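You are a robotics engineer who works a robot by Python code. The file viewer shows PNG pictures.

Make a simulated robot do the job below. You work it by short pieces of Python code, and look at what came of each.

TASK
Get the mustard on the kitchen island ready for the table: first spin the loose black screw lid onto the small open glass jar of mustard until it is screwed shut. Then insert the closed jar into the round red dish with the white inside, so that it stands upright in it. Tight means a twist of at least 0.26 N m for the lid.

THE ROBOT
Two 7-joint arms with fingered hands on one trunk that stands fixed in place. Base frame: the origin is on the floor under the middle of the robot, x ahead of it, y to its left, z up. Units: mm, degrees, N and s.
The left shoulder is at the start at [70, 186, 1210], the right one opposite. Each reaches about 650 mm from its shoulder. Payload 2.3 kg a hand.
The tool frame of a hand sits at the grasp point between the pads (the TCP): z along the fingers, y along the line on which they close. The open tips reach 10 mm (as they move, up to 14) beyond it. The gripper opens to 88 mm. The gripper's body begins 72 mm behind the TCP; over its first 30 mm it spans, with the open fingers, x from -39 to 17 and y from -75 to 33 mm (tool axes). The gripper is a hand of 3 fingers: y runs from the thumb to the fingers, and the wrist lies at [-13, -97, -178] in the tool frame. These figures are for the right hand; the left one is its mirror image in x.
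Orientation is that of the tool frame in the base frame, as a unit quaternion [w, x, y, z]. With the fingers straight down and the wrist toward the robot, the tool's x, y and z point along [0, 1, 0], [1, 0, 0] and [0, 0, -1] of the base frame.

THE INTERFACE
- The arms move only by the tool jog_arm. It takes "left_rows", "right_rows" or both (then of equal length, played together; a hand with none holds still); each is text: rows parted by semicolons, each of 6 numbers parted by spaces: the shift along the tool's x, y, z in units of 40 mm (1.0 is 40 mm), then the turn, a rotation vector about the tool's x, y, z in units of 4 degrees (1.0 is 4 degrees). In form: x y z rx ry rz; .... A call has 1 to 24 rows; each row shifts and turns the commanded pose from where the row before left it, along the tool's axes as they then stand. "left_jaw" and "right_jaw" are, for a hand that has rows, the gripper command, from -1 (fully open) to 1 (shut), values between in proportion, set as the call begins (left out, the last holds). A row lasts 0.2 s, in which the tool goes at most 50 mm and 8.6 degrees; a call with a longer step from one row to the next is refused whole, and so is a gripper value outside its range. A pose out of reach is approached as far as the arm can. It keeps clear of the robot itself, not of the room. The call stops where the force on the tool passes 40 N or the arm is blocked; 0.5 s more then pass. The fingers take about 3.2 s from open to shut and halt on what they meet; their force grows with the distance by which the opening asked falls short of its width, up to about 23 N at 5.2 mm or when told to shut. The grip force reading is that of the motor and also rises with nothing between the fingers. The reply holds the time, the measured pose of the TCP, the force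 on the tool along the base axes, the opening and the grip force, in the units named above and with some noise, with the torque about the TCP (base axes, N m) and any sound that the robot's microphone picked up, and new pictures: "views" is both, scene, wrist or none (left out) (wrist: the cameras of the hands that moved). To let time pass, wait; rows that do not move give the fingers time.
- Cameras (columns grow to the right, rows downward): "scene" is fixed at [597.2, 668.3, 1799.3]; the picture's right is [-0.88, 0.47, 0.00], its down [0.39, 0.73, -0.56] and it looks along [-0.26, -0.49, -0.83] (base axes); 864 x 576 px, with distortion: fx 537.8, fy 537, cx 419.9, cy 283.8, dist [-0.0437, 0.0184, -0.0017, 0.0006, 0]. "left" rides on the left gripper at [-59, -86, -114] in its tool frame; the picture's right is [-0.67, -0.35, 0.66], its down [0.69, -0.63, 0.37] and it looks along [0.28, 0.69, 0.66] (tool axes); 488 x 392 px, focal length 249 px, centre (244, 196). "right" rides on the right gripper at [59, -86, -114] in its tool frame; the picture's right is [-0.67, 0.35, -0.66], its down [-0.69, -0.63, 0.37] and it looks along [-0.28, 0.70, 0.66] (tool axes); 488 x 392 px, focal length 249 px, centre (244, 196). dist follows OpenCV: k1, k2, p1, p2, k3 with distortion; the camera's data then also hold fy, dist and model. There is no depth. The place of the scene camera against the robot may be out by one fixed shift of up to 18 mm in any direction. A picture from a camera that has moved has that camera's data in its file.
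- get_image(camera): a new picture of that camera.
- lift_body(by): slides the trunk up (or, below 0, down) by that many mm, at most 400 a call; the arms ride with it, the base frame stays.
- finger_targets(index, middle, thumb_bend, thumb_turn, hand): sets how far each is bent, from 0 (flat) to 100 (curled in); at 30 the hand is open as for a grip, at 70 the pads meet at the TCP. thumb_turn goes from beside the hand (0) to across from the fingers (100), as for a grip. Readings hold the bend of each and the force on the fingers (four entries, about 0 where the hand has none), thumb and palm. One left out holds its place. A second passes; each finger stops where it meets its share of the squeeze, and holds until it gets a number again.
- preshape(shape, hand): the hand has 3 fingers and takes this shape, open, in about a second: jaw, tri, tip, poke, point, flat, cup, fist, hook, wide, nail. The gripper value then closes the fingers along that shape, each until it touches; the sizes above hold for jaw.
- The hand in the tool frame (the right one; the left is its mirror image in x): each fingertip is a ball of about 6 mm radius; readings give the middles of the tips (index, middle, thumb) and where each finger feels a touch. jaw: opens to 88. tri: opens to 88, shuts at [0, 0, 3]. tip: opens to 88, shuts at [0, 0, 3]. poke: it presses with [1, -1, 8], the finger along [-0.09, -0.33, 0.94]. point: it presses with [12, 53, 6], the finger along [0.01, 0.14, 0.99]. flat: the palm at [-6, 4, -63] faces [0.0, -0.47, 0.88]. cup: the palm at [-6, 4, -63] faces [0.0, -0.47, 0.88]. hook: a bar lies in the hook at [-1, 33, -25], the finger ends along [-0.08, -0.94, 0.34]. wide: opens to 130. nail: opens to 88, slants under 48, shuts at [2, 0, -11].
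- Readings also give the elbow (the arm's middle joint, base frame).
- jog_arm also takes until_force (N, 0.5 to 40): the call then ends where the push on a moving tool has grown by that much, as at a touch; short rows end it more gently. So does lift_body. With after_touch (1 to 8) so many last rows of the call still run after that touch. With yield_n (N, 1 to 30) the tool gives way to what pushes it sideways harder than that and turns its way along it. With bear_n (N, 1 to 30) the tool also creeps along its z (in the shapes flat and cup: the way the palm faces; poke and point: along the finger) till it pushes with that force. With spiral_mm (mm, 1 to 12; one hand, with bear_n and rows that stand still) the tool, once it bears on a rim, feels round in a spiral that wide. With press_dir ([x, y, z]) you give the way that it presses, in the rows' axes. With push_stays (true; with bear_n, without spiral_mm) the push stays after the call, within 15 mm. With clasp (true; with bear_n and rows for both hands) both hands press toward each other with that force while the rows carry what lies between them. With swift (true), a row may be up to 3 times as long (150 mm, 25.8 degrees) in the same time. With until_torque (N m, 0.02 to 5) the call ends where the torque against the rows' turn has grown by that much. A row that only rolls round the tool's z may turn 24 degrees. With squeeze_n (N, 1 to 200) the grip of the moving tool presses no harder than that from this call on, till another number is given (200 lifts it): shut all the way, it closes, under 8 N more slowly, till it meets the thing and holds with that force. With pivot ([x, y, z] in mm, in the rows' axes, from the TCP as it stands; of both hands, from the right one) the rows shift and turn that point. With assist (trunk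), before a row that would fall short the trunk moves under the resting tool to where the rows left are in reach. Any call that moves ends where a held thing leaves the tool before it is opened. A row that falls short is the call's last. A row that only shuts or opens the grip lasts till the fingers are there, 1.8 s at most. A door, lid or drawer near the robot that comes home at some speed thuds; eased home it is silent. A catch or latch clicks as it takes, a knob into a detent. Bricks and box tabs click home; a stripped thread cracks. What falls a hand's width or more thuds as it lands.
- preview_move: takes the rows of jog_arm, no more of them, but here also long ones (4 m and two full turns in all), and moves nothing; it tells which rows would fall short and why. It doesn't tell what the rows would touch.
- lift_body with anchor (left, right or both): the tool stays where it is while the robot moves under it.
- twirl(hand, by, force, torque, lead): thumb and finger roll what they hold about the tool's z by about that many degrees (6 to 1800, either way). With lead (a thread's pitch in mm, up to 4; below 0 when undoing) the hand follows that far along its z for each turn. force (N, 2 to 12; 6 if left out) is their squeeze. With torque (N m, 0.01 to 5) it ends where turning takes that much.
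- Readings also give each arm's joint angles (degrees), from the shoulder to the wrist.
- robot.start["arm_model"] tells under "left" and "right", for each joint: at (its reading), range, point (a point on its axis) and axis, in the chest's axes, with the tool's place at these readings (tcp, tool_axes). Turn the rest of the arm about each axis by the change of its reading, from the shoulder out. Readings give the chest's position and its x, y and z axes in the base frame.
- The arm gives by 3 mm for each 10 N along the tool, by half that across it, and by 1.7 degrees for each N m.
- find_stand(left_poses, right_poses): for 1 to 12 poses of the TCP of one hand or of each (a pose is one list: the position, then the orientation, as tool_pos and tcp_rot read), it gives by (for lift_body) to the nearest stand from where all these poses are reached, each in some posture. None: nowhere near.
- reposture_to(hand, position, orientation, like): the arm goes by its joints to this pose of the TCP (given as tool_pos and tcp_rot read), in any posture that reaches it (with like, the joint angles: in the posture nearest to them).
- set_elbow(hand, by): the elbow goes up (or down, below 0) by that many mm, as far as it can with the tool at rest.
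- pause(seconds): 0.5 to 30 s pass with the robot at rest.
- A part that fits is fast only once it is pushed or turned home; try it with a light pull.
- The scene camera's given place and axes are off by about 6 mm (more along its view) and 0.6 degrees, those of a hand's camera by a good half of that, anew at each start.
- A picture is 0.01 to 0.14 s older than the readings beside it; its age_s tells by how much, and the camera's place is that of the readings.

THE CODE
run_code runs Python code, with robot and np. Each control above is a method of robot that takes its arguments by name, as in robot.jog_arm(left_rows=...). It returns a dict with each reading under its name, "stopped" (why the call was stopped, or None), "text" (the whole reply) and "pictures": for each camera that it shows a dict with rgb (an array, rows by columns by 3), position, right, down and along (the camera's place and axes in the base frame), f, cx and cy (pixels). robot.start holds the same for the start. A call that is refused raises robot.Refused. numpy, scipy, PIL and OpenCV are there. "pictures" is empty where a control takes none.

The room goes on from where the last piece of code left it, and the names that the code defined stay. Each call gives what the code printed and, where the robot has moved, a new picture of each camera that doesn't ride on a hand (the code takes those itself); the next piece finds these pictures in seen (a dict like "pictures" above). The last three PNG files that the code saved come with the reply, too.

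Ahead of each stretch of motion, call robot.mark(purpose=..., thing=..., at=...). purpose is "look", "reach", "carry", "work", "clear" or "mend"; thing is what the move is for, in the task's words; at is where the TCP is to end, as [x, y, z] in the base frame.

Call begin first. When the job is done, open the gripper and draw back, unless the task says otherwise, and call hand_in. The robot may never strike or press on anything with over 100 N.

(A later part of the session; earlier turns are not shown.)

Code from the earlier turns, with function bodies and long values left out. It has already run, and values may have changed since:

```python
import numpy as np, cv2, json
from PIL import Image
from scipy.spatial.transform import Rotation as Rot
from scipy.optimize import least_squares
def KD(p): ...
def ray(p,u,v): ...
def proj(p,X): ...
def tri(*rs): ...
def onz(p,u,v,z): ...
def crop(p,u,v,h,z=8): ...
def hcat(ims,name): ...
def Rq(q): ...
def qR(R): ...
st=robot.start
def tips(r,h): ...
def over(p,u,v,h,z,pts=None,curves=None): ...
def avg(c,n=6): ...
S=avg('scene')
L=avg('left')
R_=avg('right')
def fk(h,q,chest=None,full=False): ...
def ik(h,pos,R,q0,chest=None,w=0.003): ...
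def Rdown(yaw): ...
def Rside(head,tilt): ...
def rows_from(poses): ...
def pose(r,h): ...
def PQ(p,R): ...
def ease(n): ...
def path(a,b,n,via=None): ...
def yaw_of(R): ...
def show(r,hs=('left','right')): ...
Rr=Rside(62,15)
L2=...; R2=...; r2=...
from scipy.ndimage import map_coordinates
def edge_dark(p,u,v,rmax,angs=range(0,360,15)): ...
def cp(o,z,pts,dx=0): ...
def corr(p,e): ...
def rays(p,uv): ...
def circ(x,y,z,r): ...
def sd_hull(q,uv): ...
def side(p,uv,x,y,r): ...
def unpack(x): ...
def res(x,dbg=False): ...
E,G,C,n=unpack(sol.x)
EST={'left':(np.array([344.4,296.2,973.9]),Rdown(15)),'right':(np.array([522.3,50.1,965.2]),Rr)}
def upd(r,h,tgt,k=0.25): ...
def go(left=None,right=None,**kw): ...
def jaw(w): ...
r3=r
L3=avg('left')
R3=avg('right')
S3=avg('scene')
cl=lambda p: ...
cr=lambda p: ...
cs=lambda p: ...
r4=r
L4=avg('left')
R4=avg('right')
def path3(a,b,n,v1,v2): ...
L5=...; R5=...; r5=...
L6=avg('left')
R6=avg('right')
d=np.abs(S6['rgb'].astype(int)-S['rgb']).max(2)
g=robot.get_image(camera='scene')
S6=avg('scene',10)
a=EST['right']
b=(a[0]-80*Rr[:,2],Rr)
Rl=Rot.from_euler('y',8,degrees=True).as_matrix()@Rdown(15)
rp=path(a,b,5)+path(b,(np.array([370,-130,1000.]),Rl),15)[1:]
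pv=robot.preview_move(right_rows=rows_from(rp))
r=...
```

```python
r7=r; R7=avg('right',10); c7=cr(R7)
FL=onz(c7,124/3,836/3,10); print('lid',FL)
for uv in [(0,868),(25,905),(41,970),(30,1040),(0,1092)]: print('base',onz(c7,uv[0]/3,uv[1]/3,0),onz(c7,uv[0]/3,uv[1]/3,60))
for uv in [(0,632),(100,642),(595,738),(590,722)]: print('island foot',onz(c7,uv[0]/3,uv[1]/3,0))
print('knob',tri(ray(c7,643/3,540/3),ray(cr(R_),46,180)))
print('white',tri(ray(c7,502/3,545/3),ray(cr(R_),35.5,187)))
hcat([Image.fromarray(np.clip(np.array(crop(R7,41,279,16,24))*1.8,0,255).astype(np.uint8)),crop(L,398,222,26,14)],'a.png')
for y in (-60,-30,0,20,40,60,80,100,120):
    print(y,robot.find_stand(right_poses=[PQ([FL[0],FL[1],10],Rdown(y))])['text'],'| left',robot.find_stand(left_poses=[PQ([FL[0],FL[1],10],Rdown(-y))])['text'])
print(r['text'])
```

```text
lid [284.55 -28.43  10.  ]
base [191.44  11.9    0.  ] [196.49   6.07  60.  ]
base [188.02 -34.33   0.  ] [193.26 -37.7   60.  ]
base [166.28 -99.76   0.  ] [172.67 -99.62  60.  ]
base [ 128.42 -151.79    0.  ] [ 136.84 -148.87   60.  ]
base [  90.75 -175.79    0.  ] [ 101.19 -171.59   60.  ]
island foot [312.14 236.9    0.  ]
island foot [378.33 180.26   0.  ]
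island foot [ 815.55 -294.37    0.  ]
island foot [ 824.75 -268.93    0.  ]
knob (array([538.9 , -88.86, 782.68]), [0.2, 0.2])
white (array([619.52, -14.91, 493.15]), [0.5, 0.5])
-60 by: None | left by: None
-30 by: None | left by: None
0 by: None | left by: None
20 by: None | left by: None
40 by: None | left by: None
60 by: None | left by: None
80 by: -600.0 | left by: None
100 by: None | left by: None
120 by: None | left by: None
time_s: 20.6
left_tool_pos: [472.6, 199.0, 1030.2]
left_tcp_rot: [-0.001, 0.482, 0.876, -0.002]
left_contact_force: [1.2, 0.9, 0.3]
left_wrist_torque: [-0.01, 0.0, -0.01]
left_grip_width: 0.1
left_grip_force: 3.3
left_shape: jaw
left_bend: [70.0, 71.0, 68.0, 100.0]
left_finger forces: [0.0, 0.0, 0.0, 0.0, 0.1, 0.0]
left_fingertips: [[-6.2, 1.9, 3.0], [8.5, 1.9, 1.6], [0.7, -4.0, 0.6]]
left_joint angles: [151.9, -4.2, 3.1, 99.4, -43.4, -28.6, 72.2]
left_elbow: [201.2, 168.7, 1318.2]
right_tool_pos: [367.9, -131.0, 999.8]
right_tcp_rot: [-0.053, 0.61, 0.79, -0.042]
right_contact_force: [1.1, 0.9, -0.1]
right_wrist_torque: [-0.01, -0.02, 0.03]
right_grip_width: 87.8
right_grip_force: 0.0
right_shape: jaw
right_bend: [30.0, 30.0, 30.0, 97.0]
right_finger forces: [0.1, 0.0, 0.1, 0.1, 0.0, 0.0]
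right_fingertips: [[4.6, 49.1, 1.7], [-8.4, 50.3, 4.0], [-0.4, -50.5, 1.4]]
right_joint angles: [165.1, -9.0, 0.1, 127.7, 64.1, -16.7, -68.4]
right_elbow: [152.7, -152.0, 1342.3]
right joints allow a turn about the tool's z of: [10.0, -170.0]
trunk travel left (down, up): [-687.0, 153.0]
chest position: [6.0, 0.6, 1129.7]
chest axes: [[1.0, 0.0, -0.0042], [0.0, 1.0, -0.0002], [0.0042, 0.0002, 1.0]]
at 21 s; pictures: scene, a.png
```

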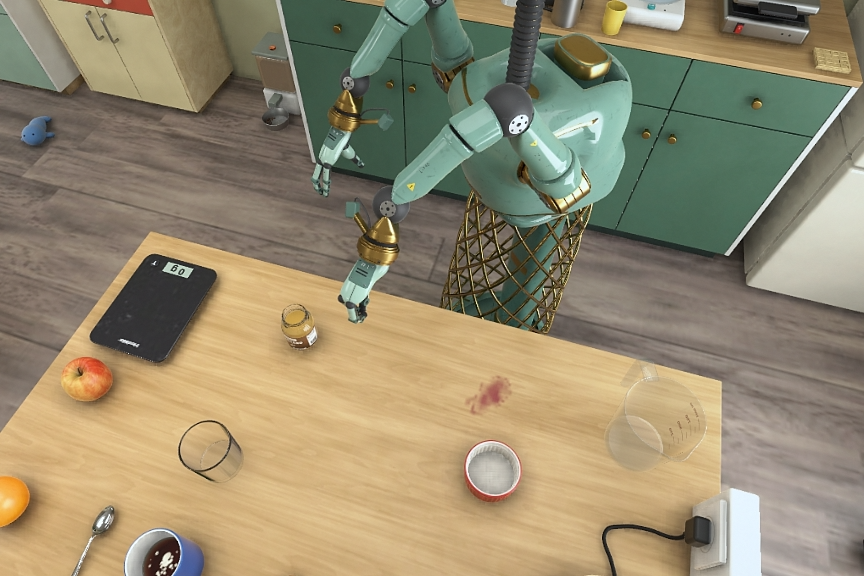

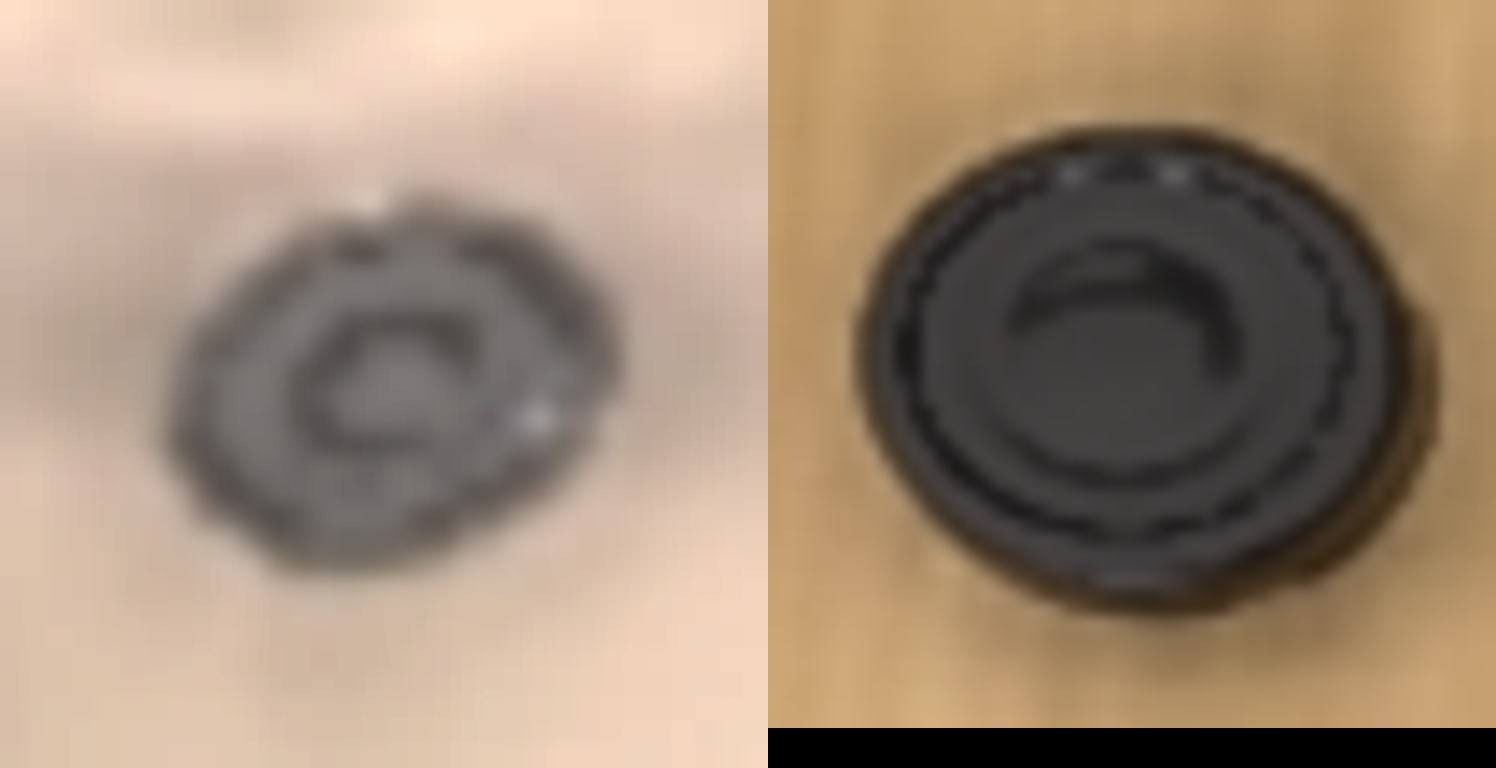

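```python
def shift(a,b,box):
    x0,y0,x1,y1=box
    A=cv2.cvtColor(a['rgb'],cv2.COLOR_RGB2GRAY)[y0:y1,x0:x1].astype(np.float32);B=cv2.cvtColor(b['rgb'],cv2.COLOR_RGB2GRAY)[y0:y1,x0:x1].astype(np.float32)
    w=np.eye(2,3,dtype=np.float32); cc,w=cv2.findTransformECC(A,B,w,cv2.MOTION_TRANSLATION,(3,100,1e-5),None,3); return round(cc,3),w[:,2]
print('jar 3->4',shift(R3,R4,(165,170,255,250)),'4->6',shift(R4,R6,(165,170,255,250)),'bg',shift(R4,R6,(185,100,225,135)))
def br(im,g=.55): return Image.fromarray((255*(np.array(im)/255.)**g).astype(np.uint8))
hcat([br(crop(L3,262,250,65,6)),br(crop(L4,262,250,65,6))],'a.png')
hcat([crop(S6,298,312,32,14),crop(S3,298,312,32,14)],'b.png')
# poses, as if the trunk were 610 lower
for y in (60,70,80,90,100):
    ps=path3(EST['right'],(np.array([FL[0],FL[1],690.]),Rdown(y)),20,[380,-180,900],[330,-90,760])+[(np.array([FL[0],FL[1],z]),Rdown(y)) for z in (660,640,619)]
    print(y,robot.preview_move(right_rows=rows_from(ps))['text'])
```

```text
jar 3->4 (0.974, array([1.01, 0.36], dtype=float32)) 4->6 (0.977, array([ 0.19, -0.13], dtype=float32)) bg (0.948, array([-0.35,  0.24], dtype=float32))
60 every row is in reach
right fingertips at the last pose, as now bent (base frame): [[305.0, 17.0, 616.0], [317.0, 10.0, 615.0], [259.0, -73.0, 618.0]]
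70 every row is in reach
right fingertips at the last pose, as now bent (base frame): [[297.0, 20.0, 617.0], [310.0, 16.0, 615.0], [267.0, -76.0, 618.0]]
80 every row is in reach
right fingertips at the last pose, as now bent (base frame): [[288.0, 21.0, 617.0], [302.0, 20.0, 615.0], [276.0, -78.0, 618.0]]
90 every row is in reach
right fingertips at the last pose, as now bent (base frame): [[280.0, 20.0, 616.0], [294.0, 21.0, 614.0], [285.0, -80.0, 618.0]]
100 every row is in reach
right fingertips at the last pose, as now bent (base frame): [[272.0, 19.0, 616.0], [285.0, 22.0, 614.0], [294.0, -79.0, 617.0]]
at 21 s; pictures: scene, a.png, b.png
```

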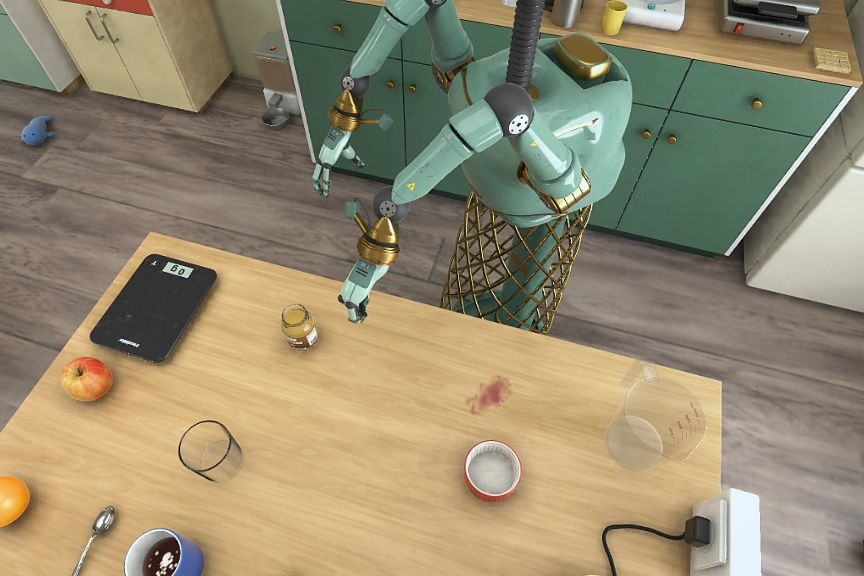

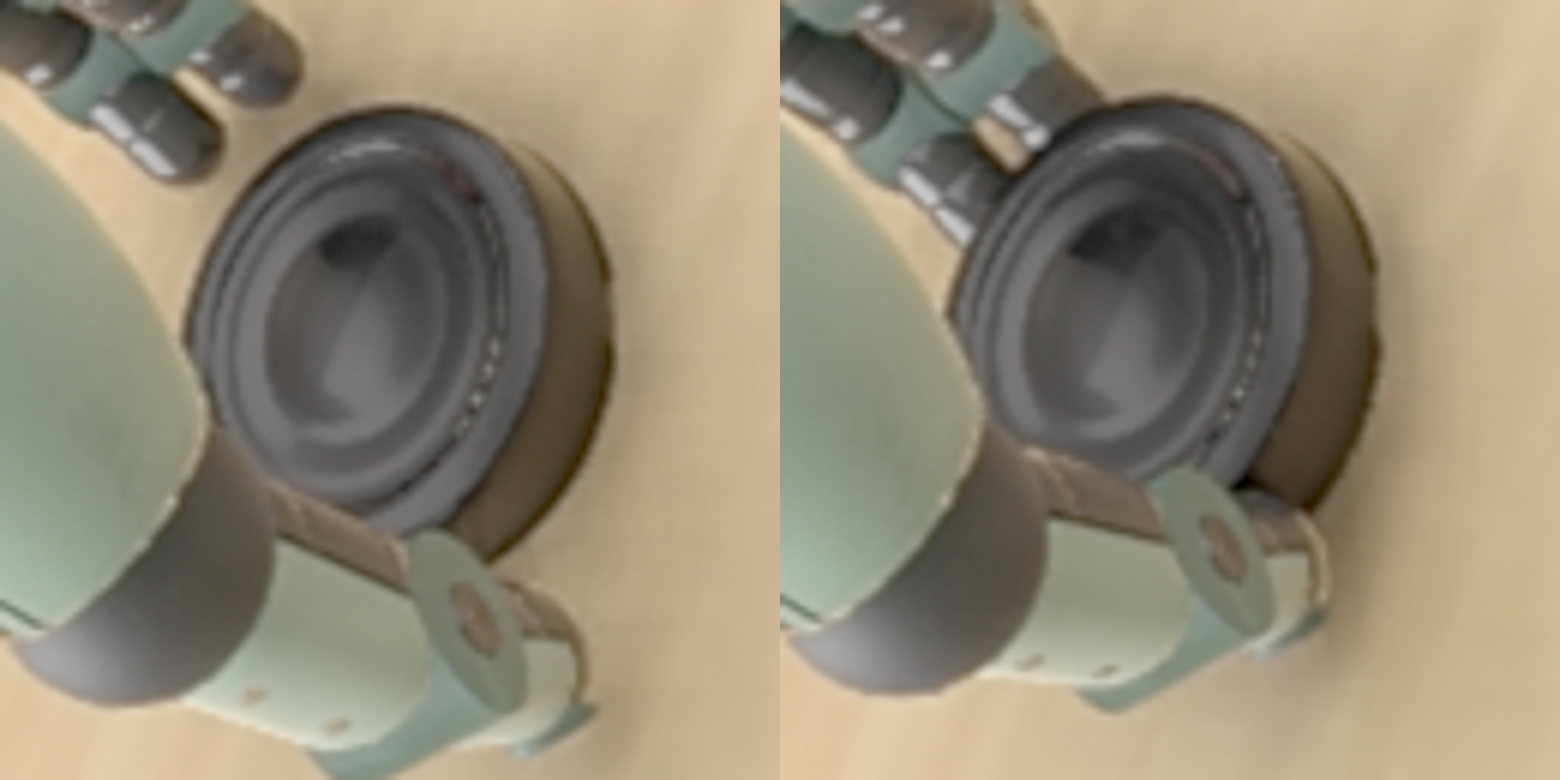

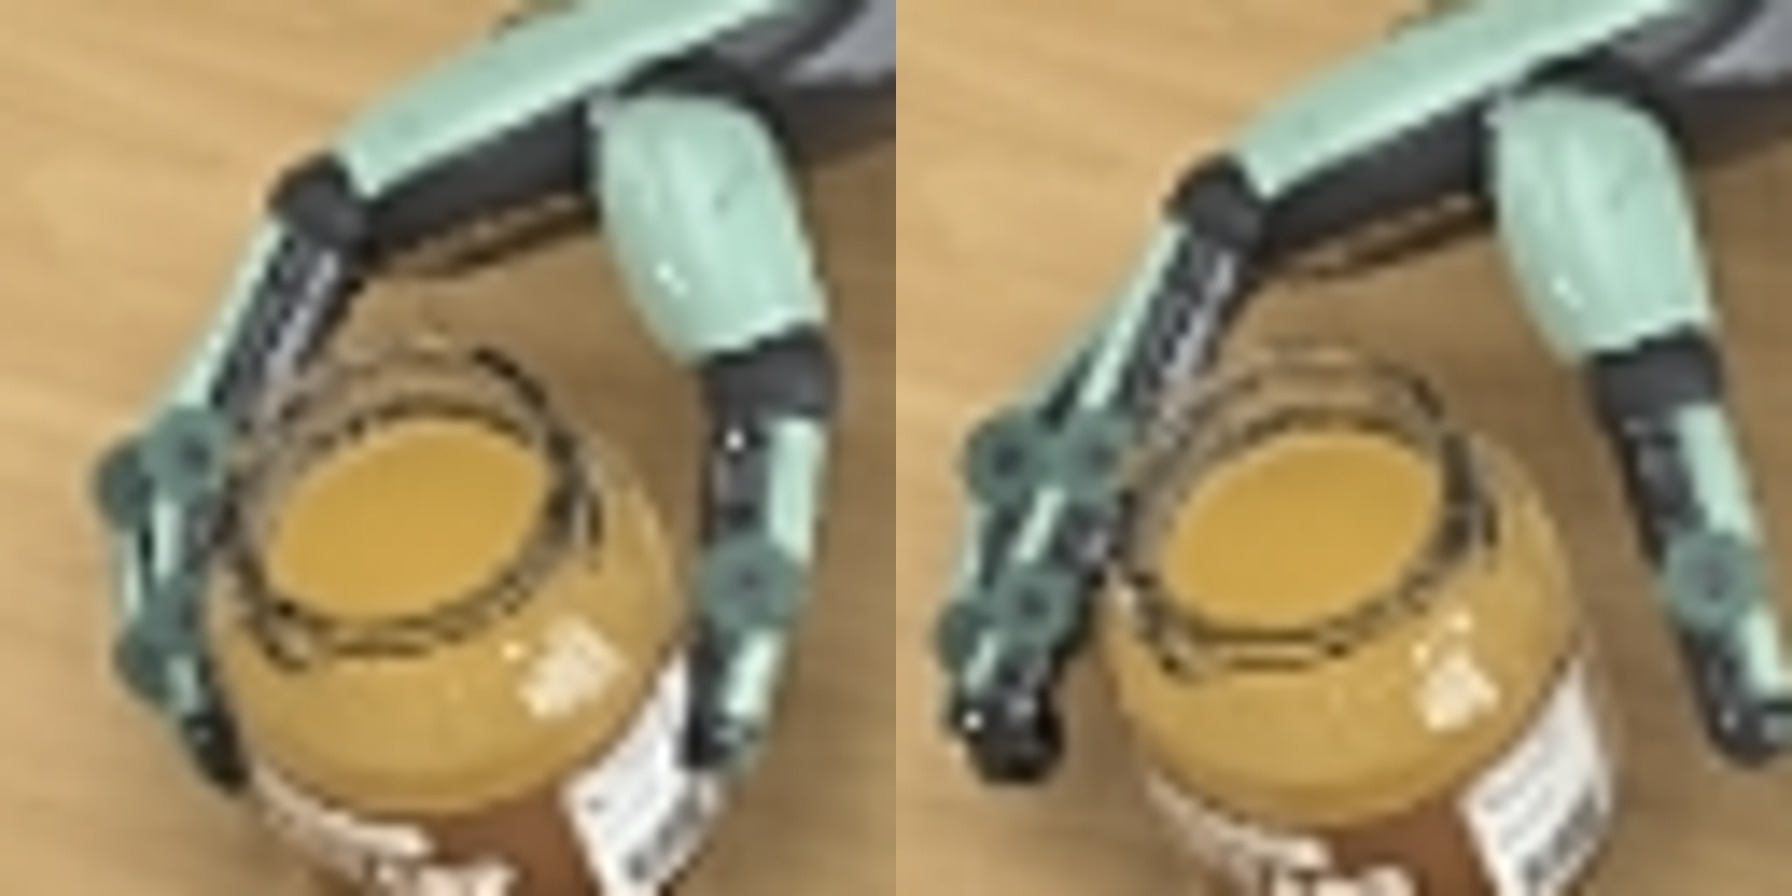

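```python
EST['left']=pose(r,'left')
YF=80
rp=path3(EST['right'],(np.array([FL[0],FL[1],700.]),Rdown(YF)),20,[380,-180,900],[330,-90,760])
lp=path(EST['left'],(np.array([330,0,1110.]),Rdown(-35)),20)
pv=robot.preview_move(left_rows=rows_from(lp),right_rows=rows_from(rp)); print(pv['text'])
if 'fall short' not in pv['text']:
    robot.mark(purpose='mend',thing='black screw lid on the floor',at=[float(FL[0]),float(FL[1]),90])
    r=go(left=lp,right=rp,left_jaw=jaw(66),right_jaw=jaw(66))
    for h in ('left','right'):
        T,RR,pts=fk(h,r[h+'_joint angles'],np.array(r['chest position']),True); print(h,'gap to island plane',((495-pts[:,0]-pts[:,1])/1.414).round(),pts[[3,5]])
    R8=avg('right');L8=avg('left');r8=r
    hcat([Image.fromarray(x['rgb']).resize((976,784),Image.LANCZOS) for x in (L8,R8)],'a.png')
```

```text
every row is in reach
left fingertips at the last pose, as now bent (base frame): [[327.0, -6.0, 1106.0], [336.0, 6.0, 1107.0], [326.0, 3.0, 1108.0]]
right fingertips at the last pose, as now bent (base frame): [[288.0, 21.0, 698.0], [302.0, 19.0, 696.0], [276.0, -78.0, 699.0]]
t 25.8 stopped: None chest [4.4, -0.1, 1129.0]
left [ 329.3   -1.4 1109.5] z [-0.004, -0.002, -1.0] yaw -35.0 F [0.1, -0.4, -0.4] T [0.0, 0.01, -0.01] w 71.8 gf 0.1
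    ff [0.0, 0.0, 0.1, 0.0, 0.0, 0.0] tips [[-5.3, 36.0, 5.7], [8.5, 38.6, 3.1], [-0.6, -38.3, 2.8]] q [157.5, 22.6, 61.2, 116.9, -59.7, -45.4, 48.3] el [161.7, 256.2, 1326.0]
right [285.4 -27.2 699.6] z [0.0, 0.004, -1.0] yaw 80.1 F [0.1, 0.7, 0.3] T [-0.01, -0.02, 0.02] w 67.8 gf 0.0
    ff [0.0, 0.1, 0.0, 0.0, 0.1, 0.0] tips [[5.5, 39.4, 3.7], [-8.3, 38.7, 2.9], [0.1, -40.0, 3.6]] q [71.0, 22.8, 43.8, 95.3, 0.2, 11.1, -111.9] el [271.7, -258.0, 1044.0]
left gap to island plane [207. 169. 133.  53.  70. 125. 120.] [[ 163.48  256.04 1327.22]
 [ 251.19   66.45 1288.79]]
right gap to island plane [394. 431. 408. 342. 304. 242. 215.] [[ 270.35 -259.35 1043.35]
 [ 277.75 -125.18  878.77]]
at 27 s; pictures: scene, a.png
```

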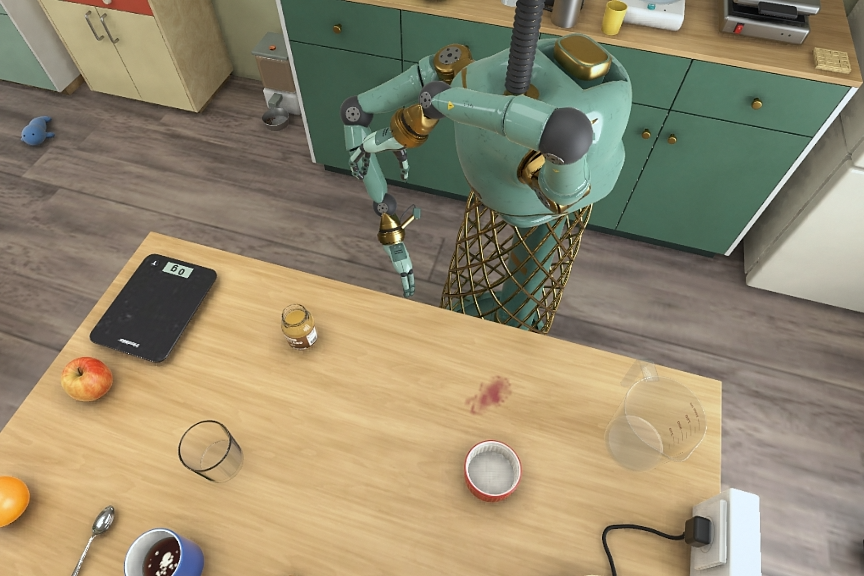

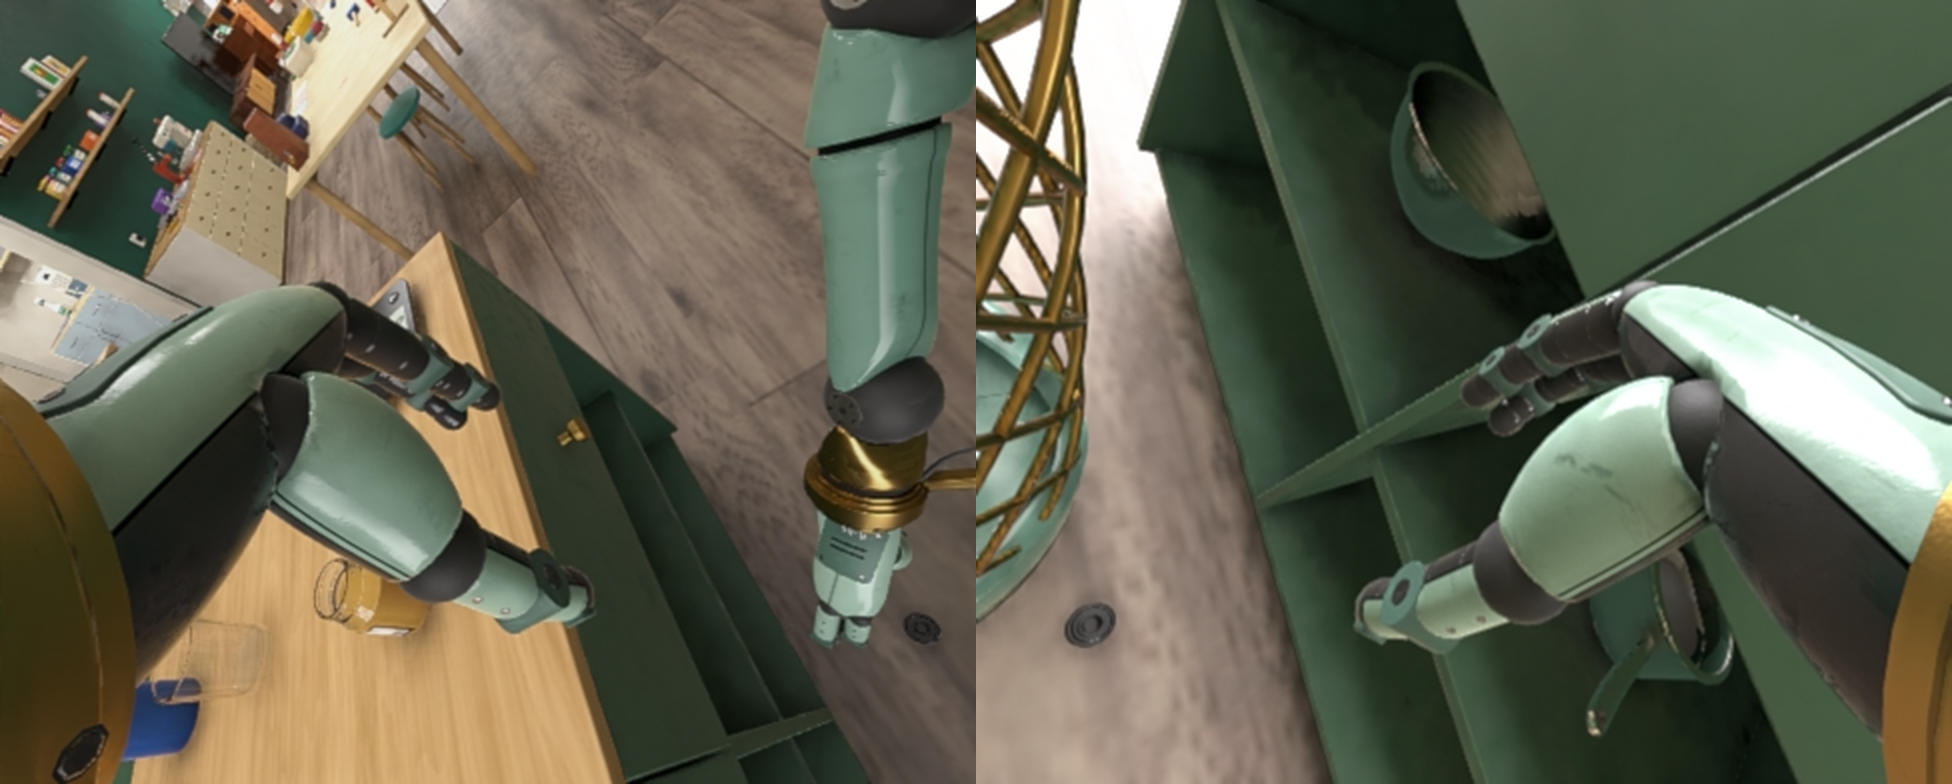

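```python
print(onz(cr(R8),57,312.5,10),onz(cl(L8),461,314,10))
r=robot.set_elbow(hand='left',by=22); show(r,['left'])
def gaps(r):
    o={}
    for h in ('left','right'):
        T,RR,pts=fk(h,r[h+'_joint angles'],np.array(r['chest position']),True); pts=np.r_[pts,[T]]; o[h]=((495-pts[:,0]-pts[:,1])/1.414).round()
    return o
print(gaps(r))
```

```text
[284.63 -31.57  10.  ] [292.94 -26.76  10.  ]
t 29.8 stopped: None chest [4.3, -0.9, 1129.7]
left [ 329.6   -1.7 1109.4] z [-0.004, -0.002, -1.0] yaw -35.0 F [-0.6, 0.0, -0.5] T [0.0, 0.01, 0.0] w 71.8 gf 0.0
    ff [0.0, 0.1, 0.1, 0.1, 0.0, 0.0] tips [[-5.3, 36.0, 5.7], [8.5, 38.6, 3.1], [-0.6, -38.3, 2.8]] q [166.9, 16.4, 50.3, 116.9, -45.3, -36.0, 37.4] el [135.6, 234.1, 1345.0]
{'left': array([207., 169., 145.,  90.,  97., 126., 120., 121.]), 'right': array([394., 432., 409., 343., 305., 243., 215., 169.])}
at 30 s; pictures: scene
```

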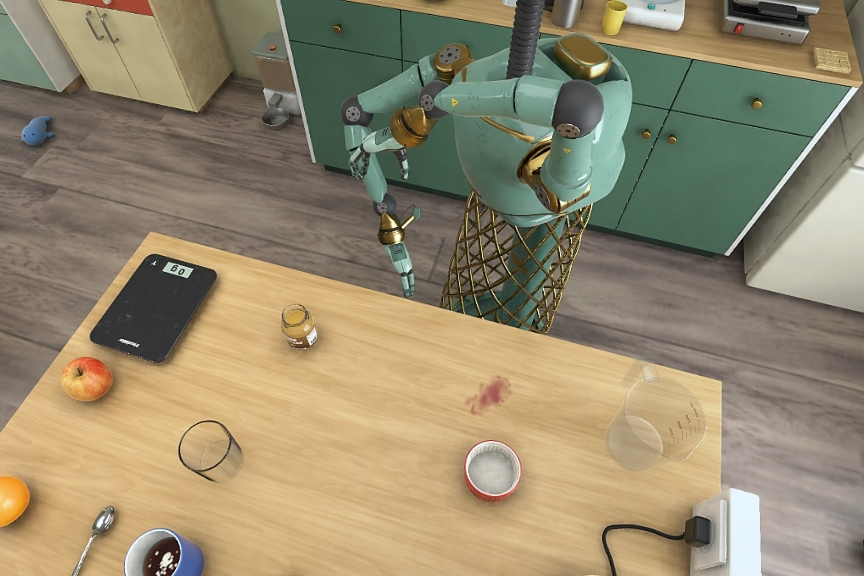

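```python
robot.mark(purpose='mend',thing='black screw lid on the floor',at=[285,-28,65])
r=robot.lift_body(by=-380); show(r); g=gaps(r); print(g)
if not r['stopped'] and g['left'].min()>80:
    R9=avg('right')
    r=robot.lift_body(by=-255); show(r); print(gaps(r))
    R10=avg('right');L10=avg('left');r10=r
    hcat([Image.fromarray(x['rgb']).resize((976,784),Image.LANCZOS) for x in (L10,R10)],'a.png')
```

```text
t 35.1 stopped: None chest [2.7, -0.7, 750.5]
left [328.7  -0.6 728.7] z [-0.001, -0.003, -1.0] yaw -35.0 F [-0.3, 0.1, -0.6] T [0.01, -0.02, 0.0] w 71.8 gf 0.0
    ff [0.0, 0.0, 0.0, 0.1, 0.1, 0.0] tips [[-5.3, 36.0, 5.7], [8.5, 38.6, 3.1], [-0.6, -38.3, 2.8]] q [166.9, 16.1, 50.2, 116.6, -44.9, -35.9, 37.1] el [135.3, 233.2, 964.9]
right [284.3 -27.4 320. ] z [0.002, 0.004, -1.0] yaw 80.1 F [1.2, -0.4, 2.7] T [-0.01, -0.02, 0.0] w 67.8 gf 0.0
    ff [0.0, 0.1, 0.0, 0.0, 0.0, 0.1] tips [[5.5, 39.4, 3.7], [-8.3, 38.7, 2.9], [0.1, -40.0, 3.6]] q [71.1, 22.9, 43.9, 95.0, 0.5, 10.8, -112.2] el [269.9, -261.7, 661.7]
{'left': array([208., 170., 146.,  92.,  98., 127., 121., 122.]), 'right': array([395., 433., 410., 344., 306., 243., 216., 169.])}
t 39.3 stopped: None chest [2.0, -0.7, 495.6]
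left [327.4  -0.8 475.1] z [-0.004, -0.002, -1.0] yaw -35.0 F [-0.8, -0.2, 0.3] T [0.01, -0.02, -0.03] w 71.8 gf 0.1
    ff [0.1, 0.0, 0.1, 0.1, 0.0, 0.0] tips [[-5.3, 36.0, 5.7], [8.5, 38.6, 3.1], [-0.6, -38.3, 2.8]] q [166.6, 16.4, 50.3, 116.5, -45.3, -36.1, 37.2] el [138.4, 235.5, 711.5]
right [284.2 -28.1  64.4] z [0.002, 0.004, -1.0] yaw 80.1 F [-1.1, 0.0, 0.3] T [0.01, -0.03, 0.01] w 67.8 gf 0.1
    ff [0.0, 0.0, 0.0, 0.0, 0.0, 0.1] tips [[5.5, 39.4, 3.7], [-8.3, 38.7, 2.9], [0.1, -40.0, 3.6]] q [71.1, 22.7, 43.8, 94.6, 0.0, 10.5, -111.6] el [272.5, -257.0, 407.4]
{'left': array([209., 171., 146.,  90.,  97., 126., 120., 121.]), 'right': array([396., 434., 410., 344., 306., 243., 215., 169.])}
at 40 s; pictures: scene, a.png
```

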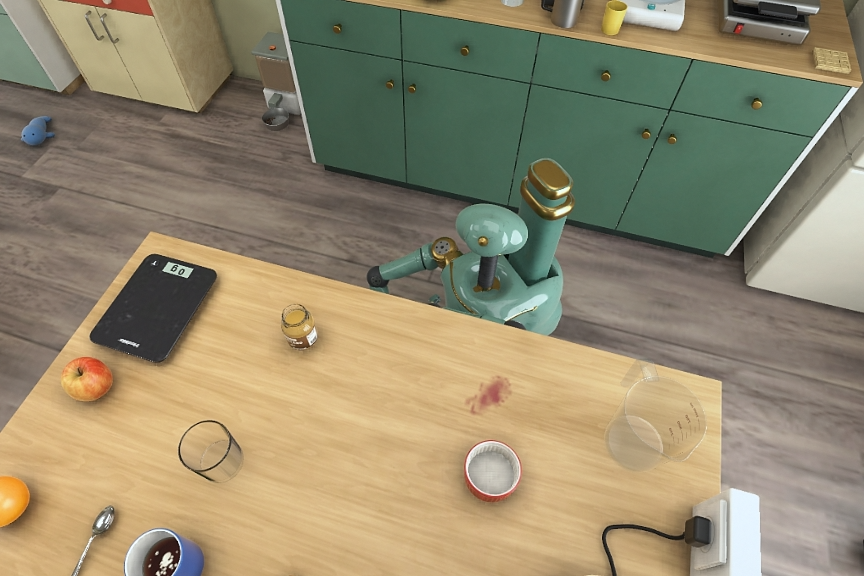

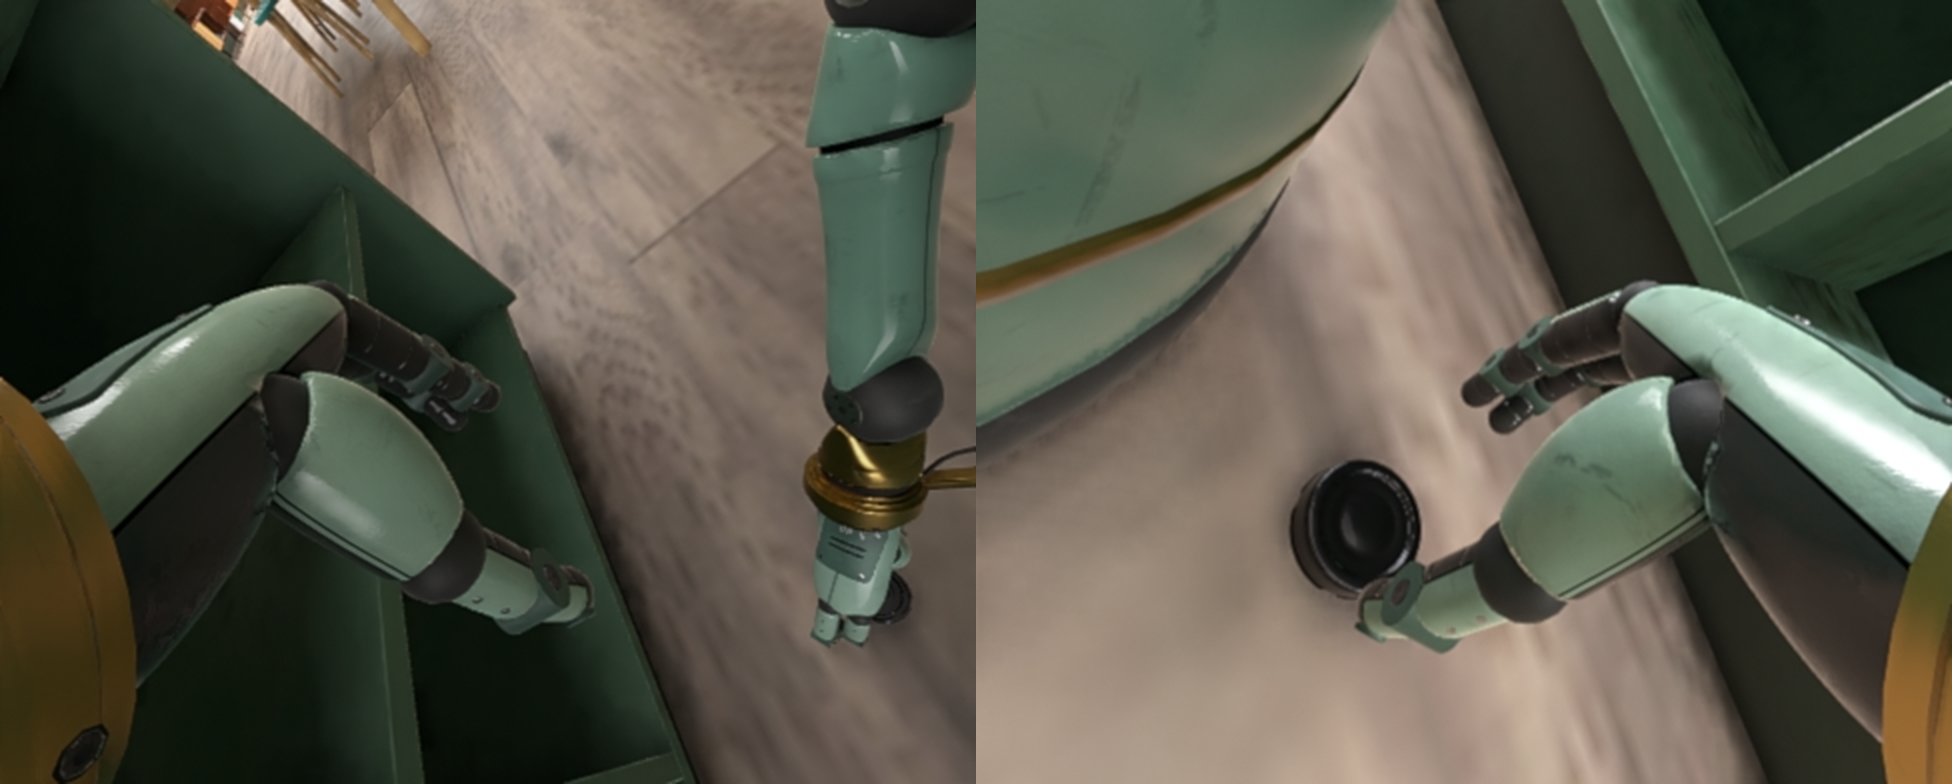

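```python
def edge_grad(p,u,v,r0,r1,angs):
    g=p['rgb'][:,:,0].astype(float); out=[]
    for a in angs:
        t=np.arange(r0,r1,0.1); x=u+t*np.cos(np.radians(a)); y=v+t*np.sin(np.radians(a))
        s=map_coordinates(g,[y-.5,x-.5],order=1); d=s[16:]-s[:-16]; i=np.argmax(d)+8
        out.append((x[i],y[i]))
    return np.array(out)
def fitlid(c,uv,z0,x0,free=False):
    f=lambda x: sd_hull(proj(c,np.r_[circ(x[0],x[1],z0,x[2] if free else 24.8),circ(x[0],x[1],z0+(x[3] if free else 11.7),x[2] if free else 24.8)]),uv)
    s=least_squares(f,np.r_[x0,[24.8,11.7] if free else []],loss='soft_l1',f_scale=.5); return s.x,np.sqrt(np.mean(s.fun**2))
c=cr(R10); uv=edge_grad(c,190,265,24,42,range(100,390,8))
print(fitlid(c,uv,0,FL[:2],True)); FLx,e=fitlid(c,uv,0,FL[:2]); print(FLx,e)
c9=cr(R9); u=proj(c9,np.r_[FLx,6])[0]; print(fitlid(c9,edge_grad(c9,*u,10,25,range(0,360,12)),0,FLx))
p,R=pose(r10,'right'); print('in tool',R.T@(np.r_[FLx,0]-p), R.T@(R10['position']-p))
hcat([br(over(c,200,262,60,7,None,[circ(*FLx,0,24.8),circ(*FLx,11.7,24.8)])),br(crop(c,200,262,60,7))],'a.png')
```

```text
(array([284.69, -32.58,  22.27,  16.77]), np.float64(2.2863073627441874))
[287.09 -31.66] 3.1034701928707826
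(array([287.04, -31.17]), np.float64(2.687461927287617))
in tool [-3.35 -3.28 64.39] [  58.92  -87.08 -112.54]
at 40 s; pictures: a.png
```

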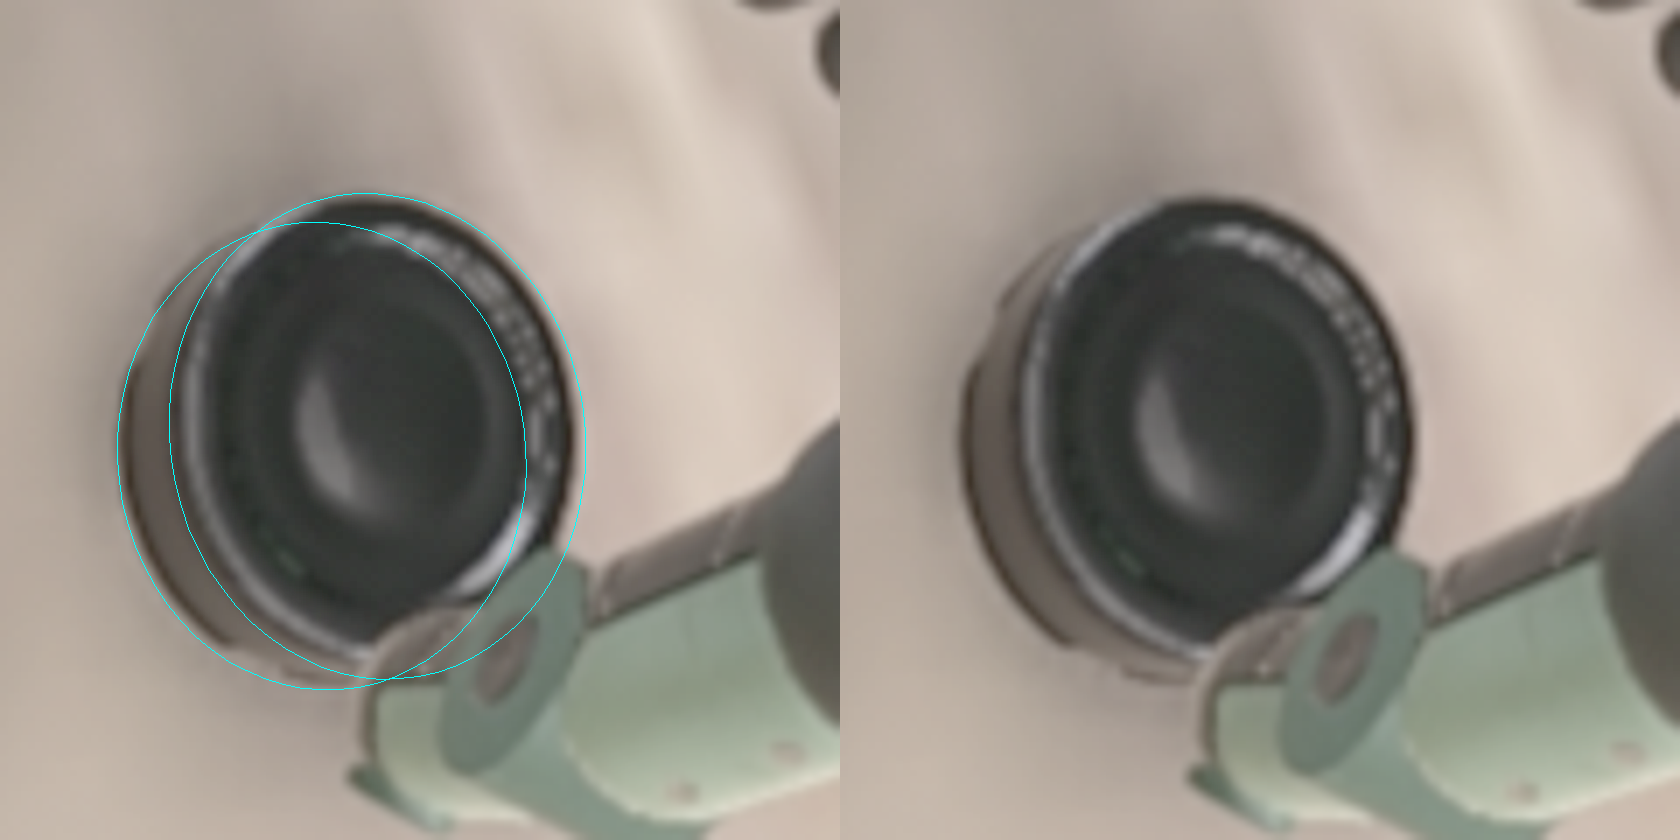

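```python
FL2=np.array([287.1,-31.5]); Rf=Rdown(YF)
pc=R10['position']-pose(r10,'right')[1]@np.array([58.2,-85.7,-114.0]); print(pc)
EST['right']=((pose(r10,'right')[0]+2*pc)/3,Rot.from_matrix([pose(r10,'right')[1],Rf]).mean().as_matrix())
t=np.r_[FL2,14.]-Rf@[-0.5,-0.5,0]
robot.mark(purpose='mend',thing='black screw lid on the floor',at=[float(t[0]),float(t[1]),10])
r=go(right=path(EST['right'],(t,Rf),7,via=t+[0,0,25]),right_jaw=jaw(60))
R11=avg('right');r11=r;c=cr(R11)
hcat([br(over(c,225,250,70,6,tips(r,'right'),[circ(*FL2,0,24.3),circ(*FL2,11.7,24.3)])),br(crop(c,225,250,70,6))],'a.png')
p,R=pose(r,'right'); print(R.T@(R11['position']-p))
```

```text
[283.26 -29.33  62.94]
t 42.8 stopped: None chest [2.0, -0.7, 495.6]
right [288.6 -31.4  15.4] z [-0.004, -0.004, -1.0] yaw 80.0 F [-0.1, 0.7, 0.5] T [0.01, 0.01, 0.0] w 61.1 gf 0.2
    ff [0.0, 0.1, 0.1, 0.1, 0.1, 0.0] tips [[5.4, 35.7, 2.9], [-9.2, 36.2, 3.4], [1.0, -36.0, 3.2]] q [59.3, 19.4, 48.3, 76.8, -4.6, 2.7, -112.4] el [255.7, -245.8, 370.2]
[  60.01  -85.61 -113.15]
at 43 s; pictures: scene, a.png
```

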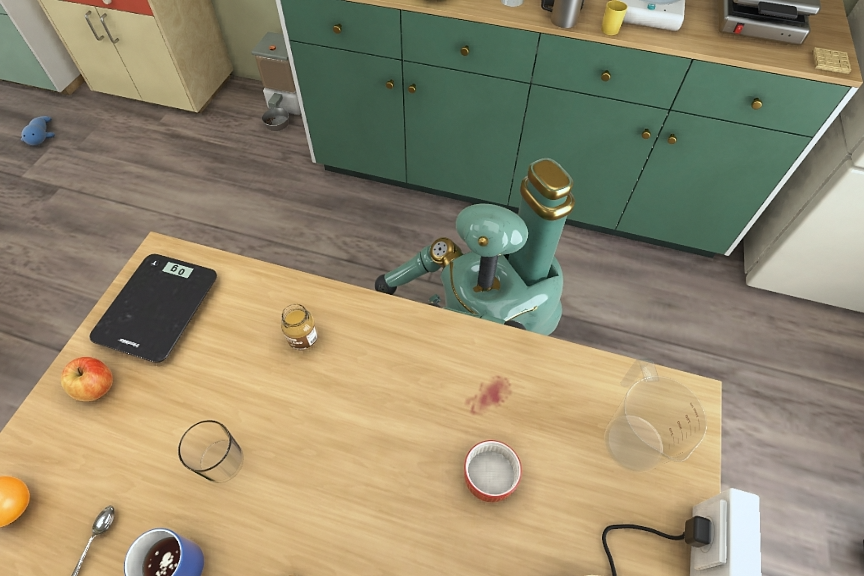

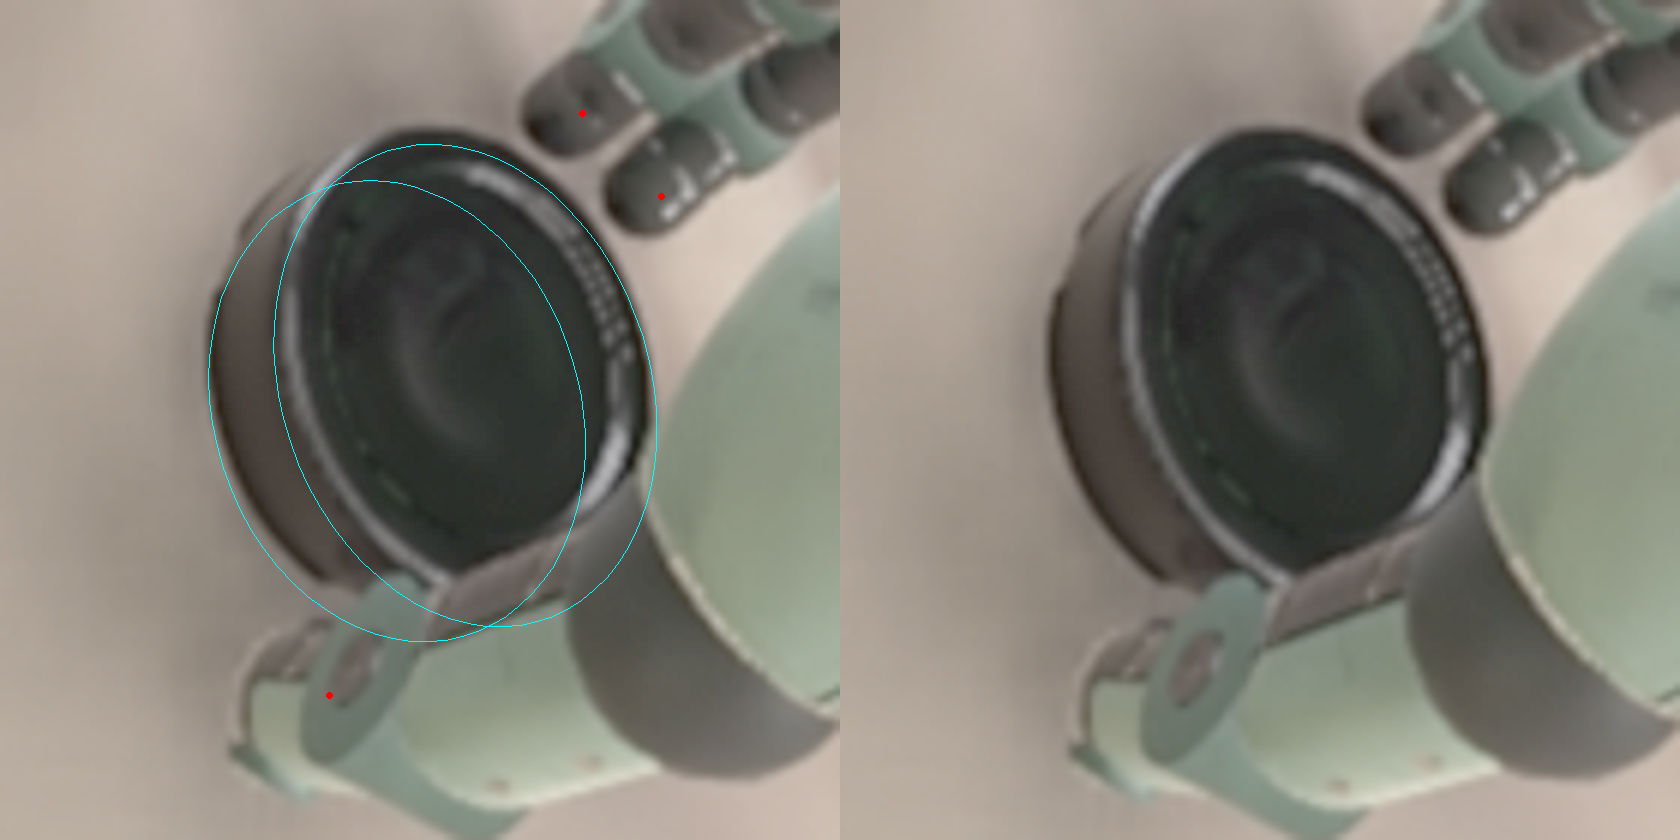

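```python
SAMP={'right':[(R_,st),(R2,r2),(R3,r3),(R4,r4),(R5,r5),(R7,r7),(R8,r8),(R10,r10),(R11,r11)],'left':[(L,st),(L2,r2),(L3,r3),(L4,r4),(L5,r5),(L8,r8),(L10,r10)]}
CT={}
for h,ss in SAMP.items():
    ps=[];Rs=[]
    for p,rr in ss:
        t,R=pose(rr,h); ps.append(R.T@(p['position']-t)); Rs.append(R.T@np.stack([p['right'],p['down'],p['along']],1))
    A=Rot.from_matrix(Rs).mean().as_matrix(); print(h,np.mean(ps,0),np.std(ps,0))
    CT[h]=dict(position=np.mean(ps,0),right=A[:,0],down=A[:,1],along=A[:,2],f=248.8,cx=244.,cy=196.)
def tcam(h,p):
    c=corr(CT[h],E[h[0]]); c['rgb']=p['rgb']; return c
far=cp((155,180),6,[(1200,143),(1265,127),(1340,145),(1410,200),(1460,275),(1487,360),(1490,420),(1478,475),(1160,175),(1130,240),(1119,320),(1128,400),(1165,480),(1220,545)],840)
bot=cp((155,180),6,[(1080,235),(1110,190),(1058,295),(1048,350),(1060,440),(1100,520),(1160,578)],840)
c=tcam('right',R11)
for zb in (13,14.5,16):
    f=lambda x: np.r_[sd_hull(proj(c,circ(x[0],x[1],zb-x[3],x[2])),far),sd_hull(proj(c,circ(x[0],x[1],zb,x[2]+.7)),bot)]
    s=least_squares(f,[0,0,24,12]); print(zb,s.x,np.sqrt(np.mean(s.fun**2)))
# finger tips seen in the same picture, at z=3 in the tool frame
print(onz(c,*cp((155,180),6,[(565,115)])[0],3),onz(c,*cp((155,180),6,[(648,194)])[0],3),onz(c,*cp((155,180),6,[(312,700)])[0],3))
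```

```text
right [  58.39  -85.61 -113.97] [0.97 1.22 1.05]
left [ -59.    -84.79 -114.15] [0.64 0.64 1.08]
13 [ 1.43  1.1  23.7  11.04] 0.2883968922847763
14.5 [ 0.76  2.14 23.99 11.19] 0.2884285021634028
16 [ 0.09  3.17 24.28 11.34] 0.28847186752656173
[ 4.74 34.73  3.  ] [-9.71 35.47  3.  ] [  0.04 -36.84   3.  ]
at 43 s; pictures: none, as the robot has not moved
```

```python
def rws(*rows): return '; '.join(' '.join('%.5f'%v for v in np.r_[np.array(x[:3])/40,np.array((list(x[3:])+[0,0,0])[:3])/4]) for x in rows)
r=robot.jog_arm(right_rows=rws([1.5,2.4,2],*[[0,0,.8]]*8,[0,0,-1.2]),until_force=2,after_touch=1); show(r,['right'])
r=robot.jog_arm(right_rows=rws(*[[0,0,0]]*3),right_jaw=1,squeeze_n=6); show(r,['right']); print(r.get('right_touch'),r.get('right_mean force'))
R12=avg('right');r12=r;c=tcam('right',R12)
hcat([br(over(c,225,250,70,6,np.array(r['right_fingertips']),[circ(-.7,-.5,9.5,24.7),circ(-.7,-.5,9.5-11.3,24)])),br(crop(c,225,250,70,6))],'a.png')
```

```text
t 47.8 stopped: None chest [2.0, -0.7, 495.6]
right [287.1 -29.   12.4] z [-0.004, -0.004, -1.0] yaw 80.0 F [0.0, 0.2, -0.8] T [0.02, 0.0, -0.01] w 61.4 gf 0.0
    ff [0.1, 0.0, 0.0, 0.0, 0.1, 0.0] tips [[5.4, 35.7, 2.9], [-9.2, 36.2, 3.4], [1.0, -36.0, 3.2]] q [58.3, 18.7, 48.7, 75.7, -4.9, 2.8, -112.4] el [252.2, -242.8, 364.0]
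t 49.7 stopped: None chest [2.0, -0.7, 495.6]
right [287.1 -29.   12.4] z [-0.004, -0.004, -1.0] yaw 80.0 F [0.4, -0.9, -0.1] T [-0.02, 0.0, -0.01] w 43.7 gf 5.7
    ff [4.0, 2.1, 0.1, 0.1, 5.7, 0.1] tips [[5.4, 24.8, 2.3], [-9.1, 26.2, 2.4], [0.0, -32.6, 1.6]] q [58.3, 18.6, 48.7, 75.7, -4.9, 2.8, -112.3] el [252.2, -242.8, 364.0]
[[4.0, 21.8, 3.3], [-7.5, 21.8, 1.0], [-0.8, -28.4, 1.5]] [-0.13, -0.17, -0.02]
at 50 s; pictures: scene, a.png
```

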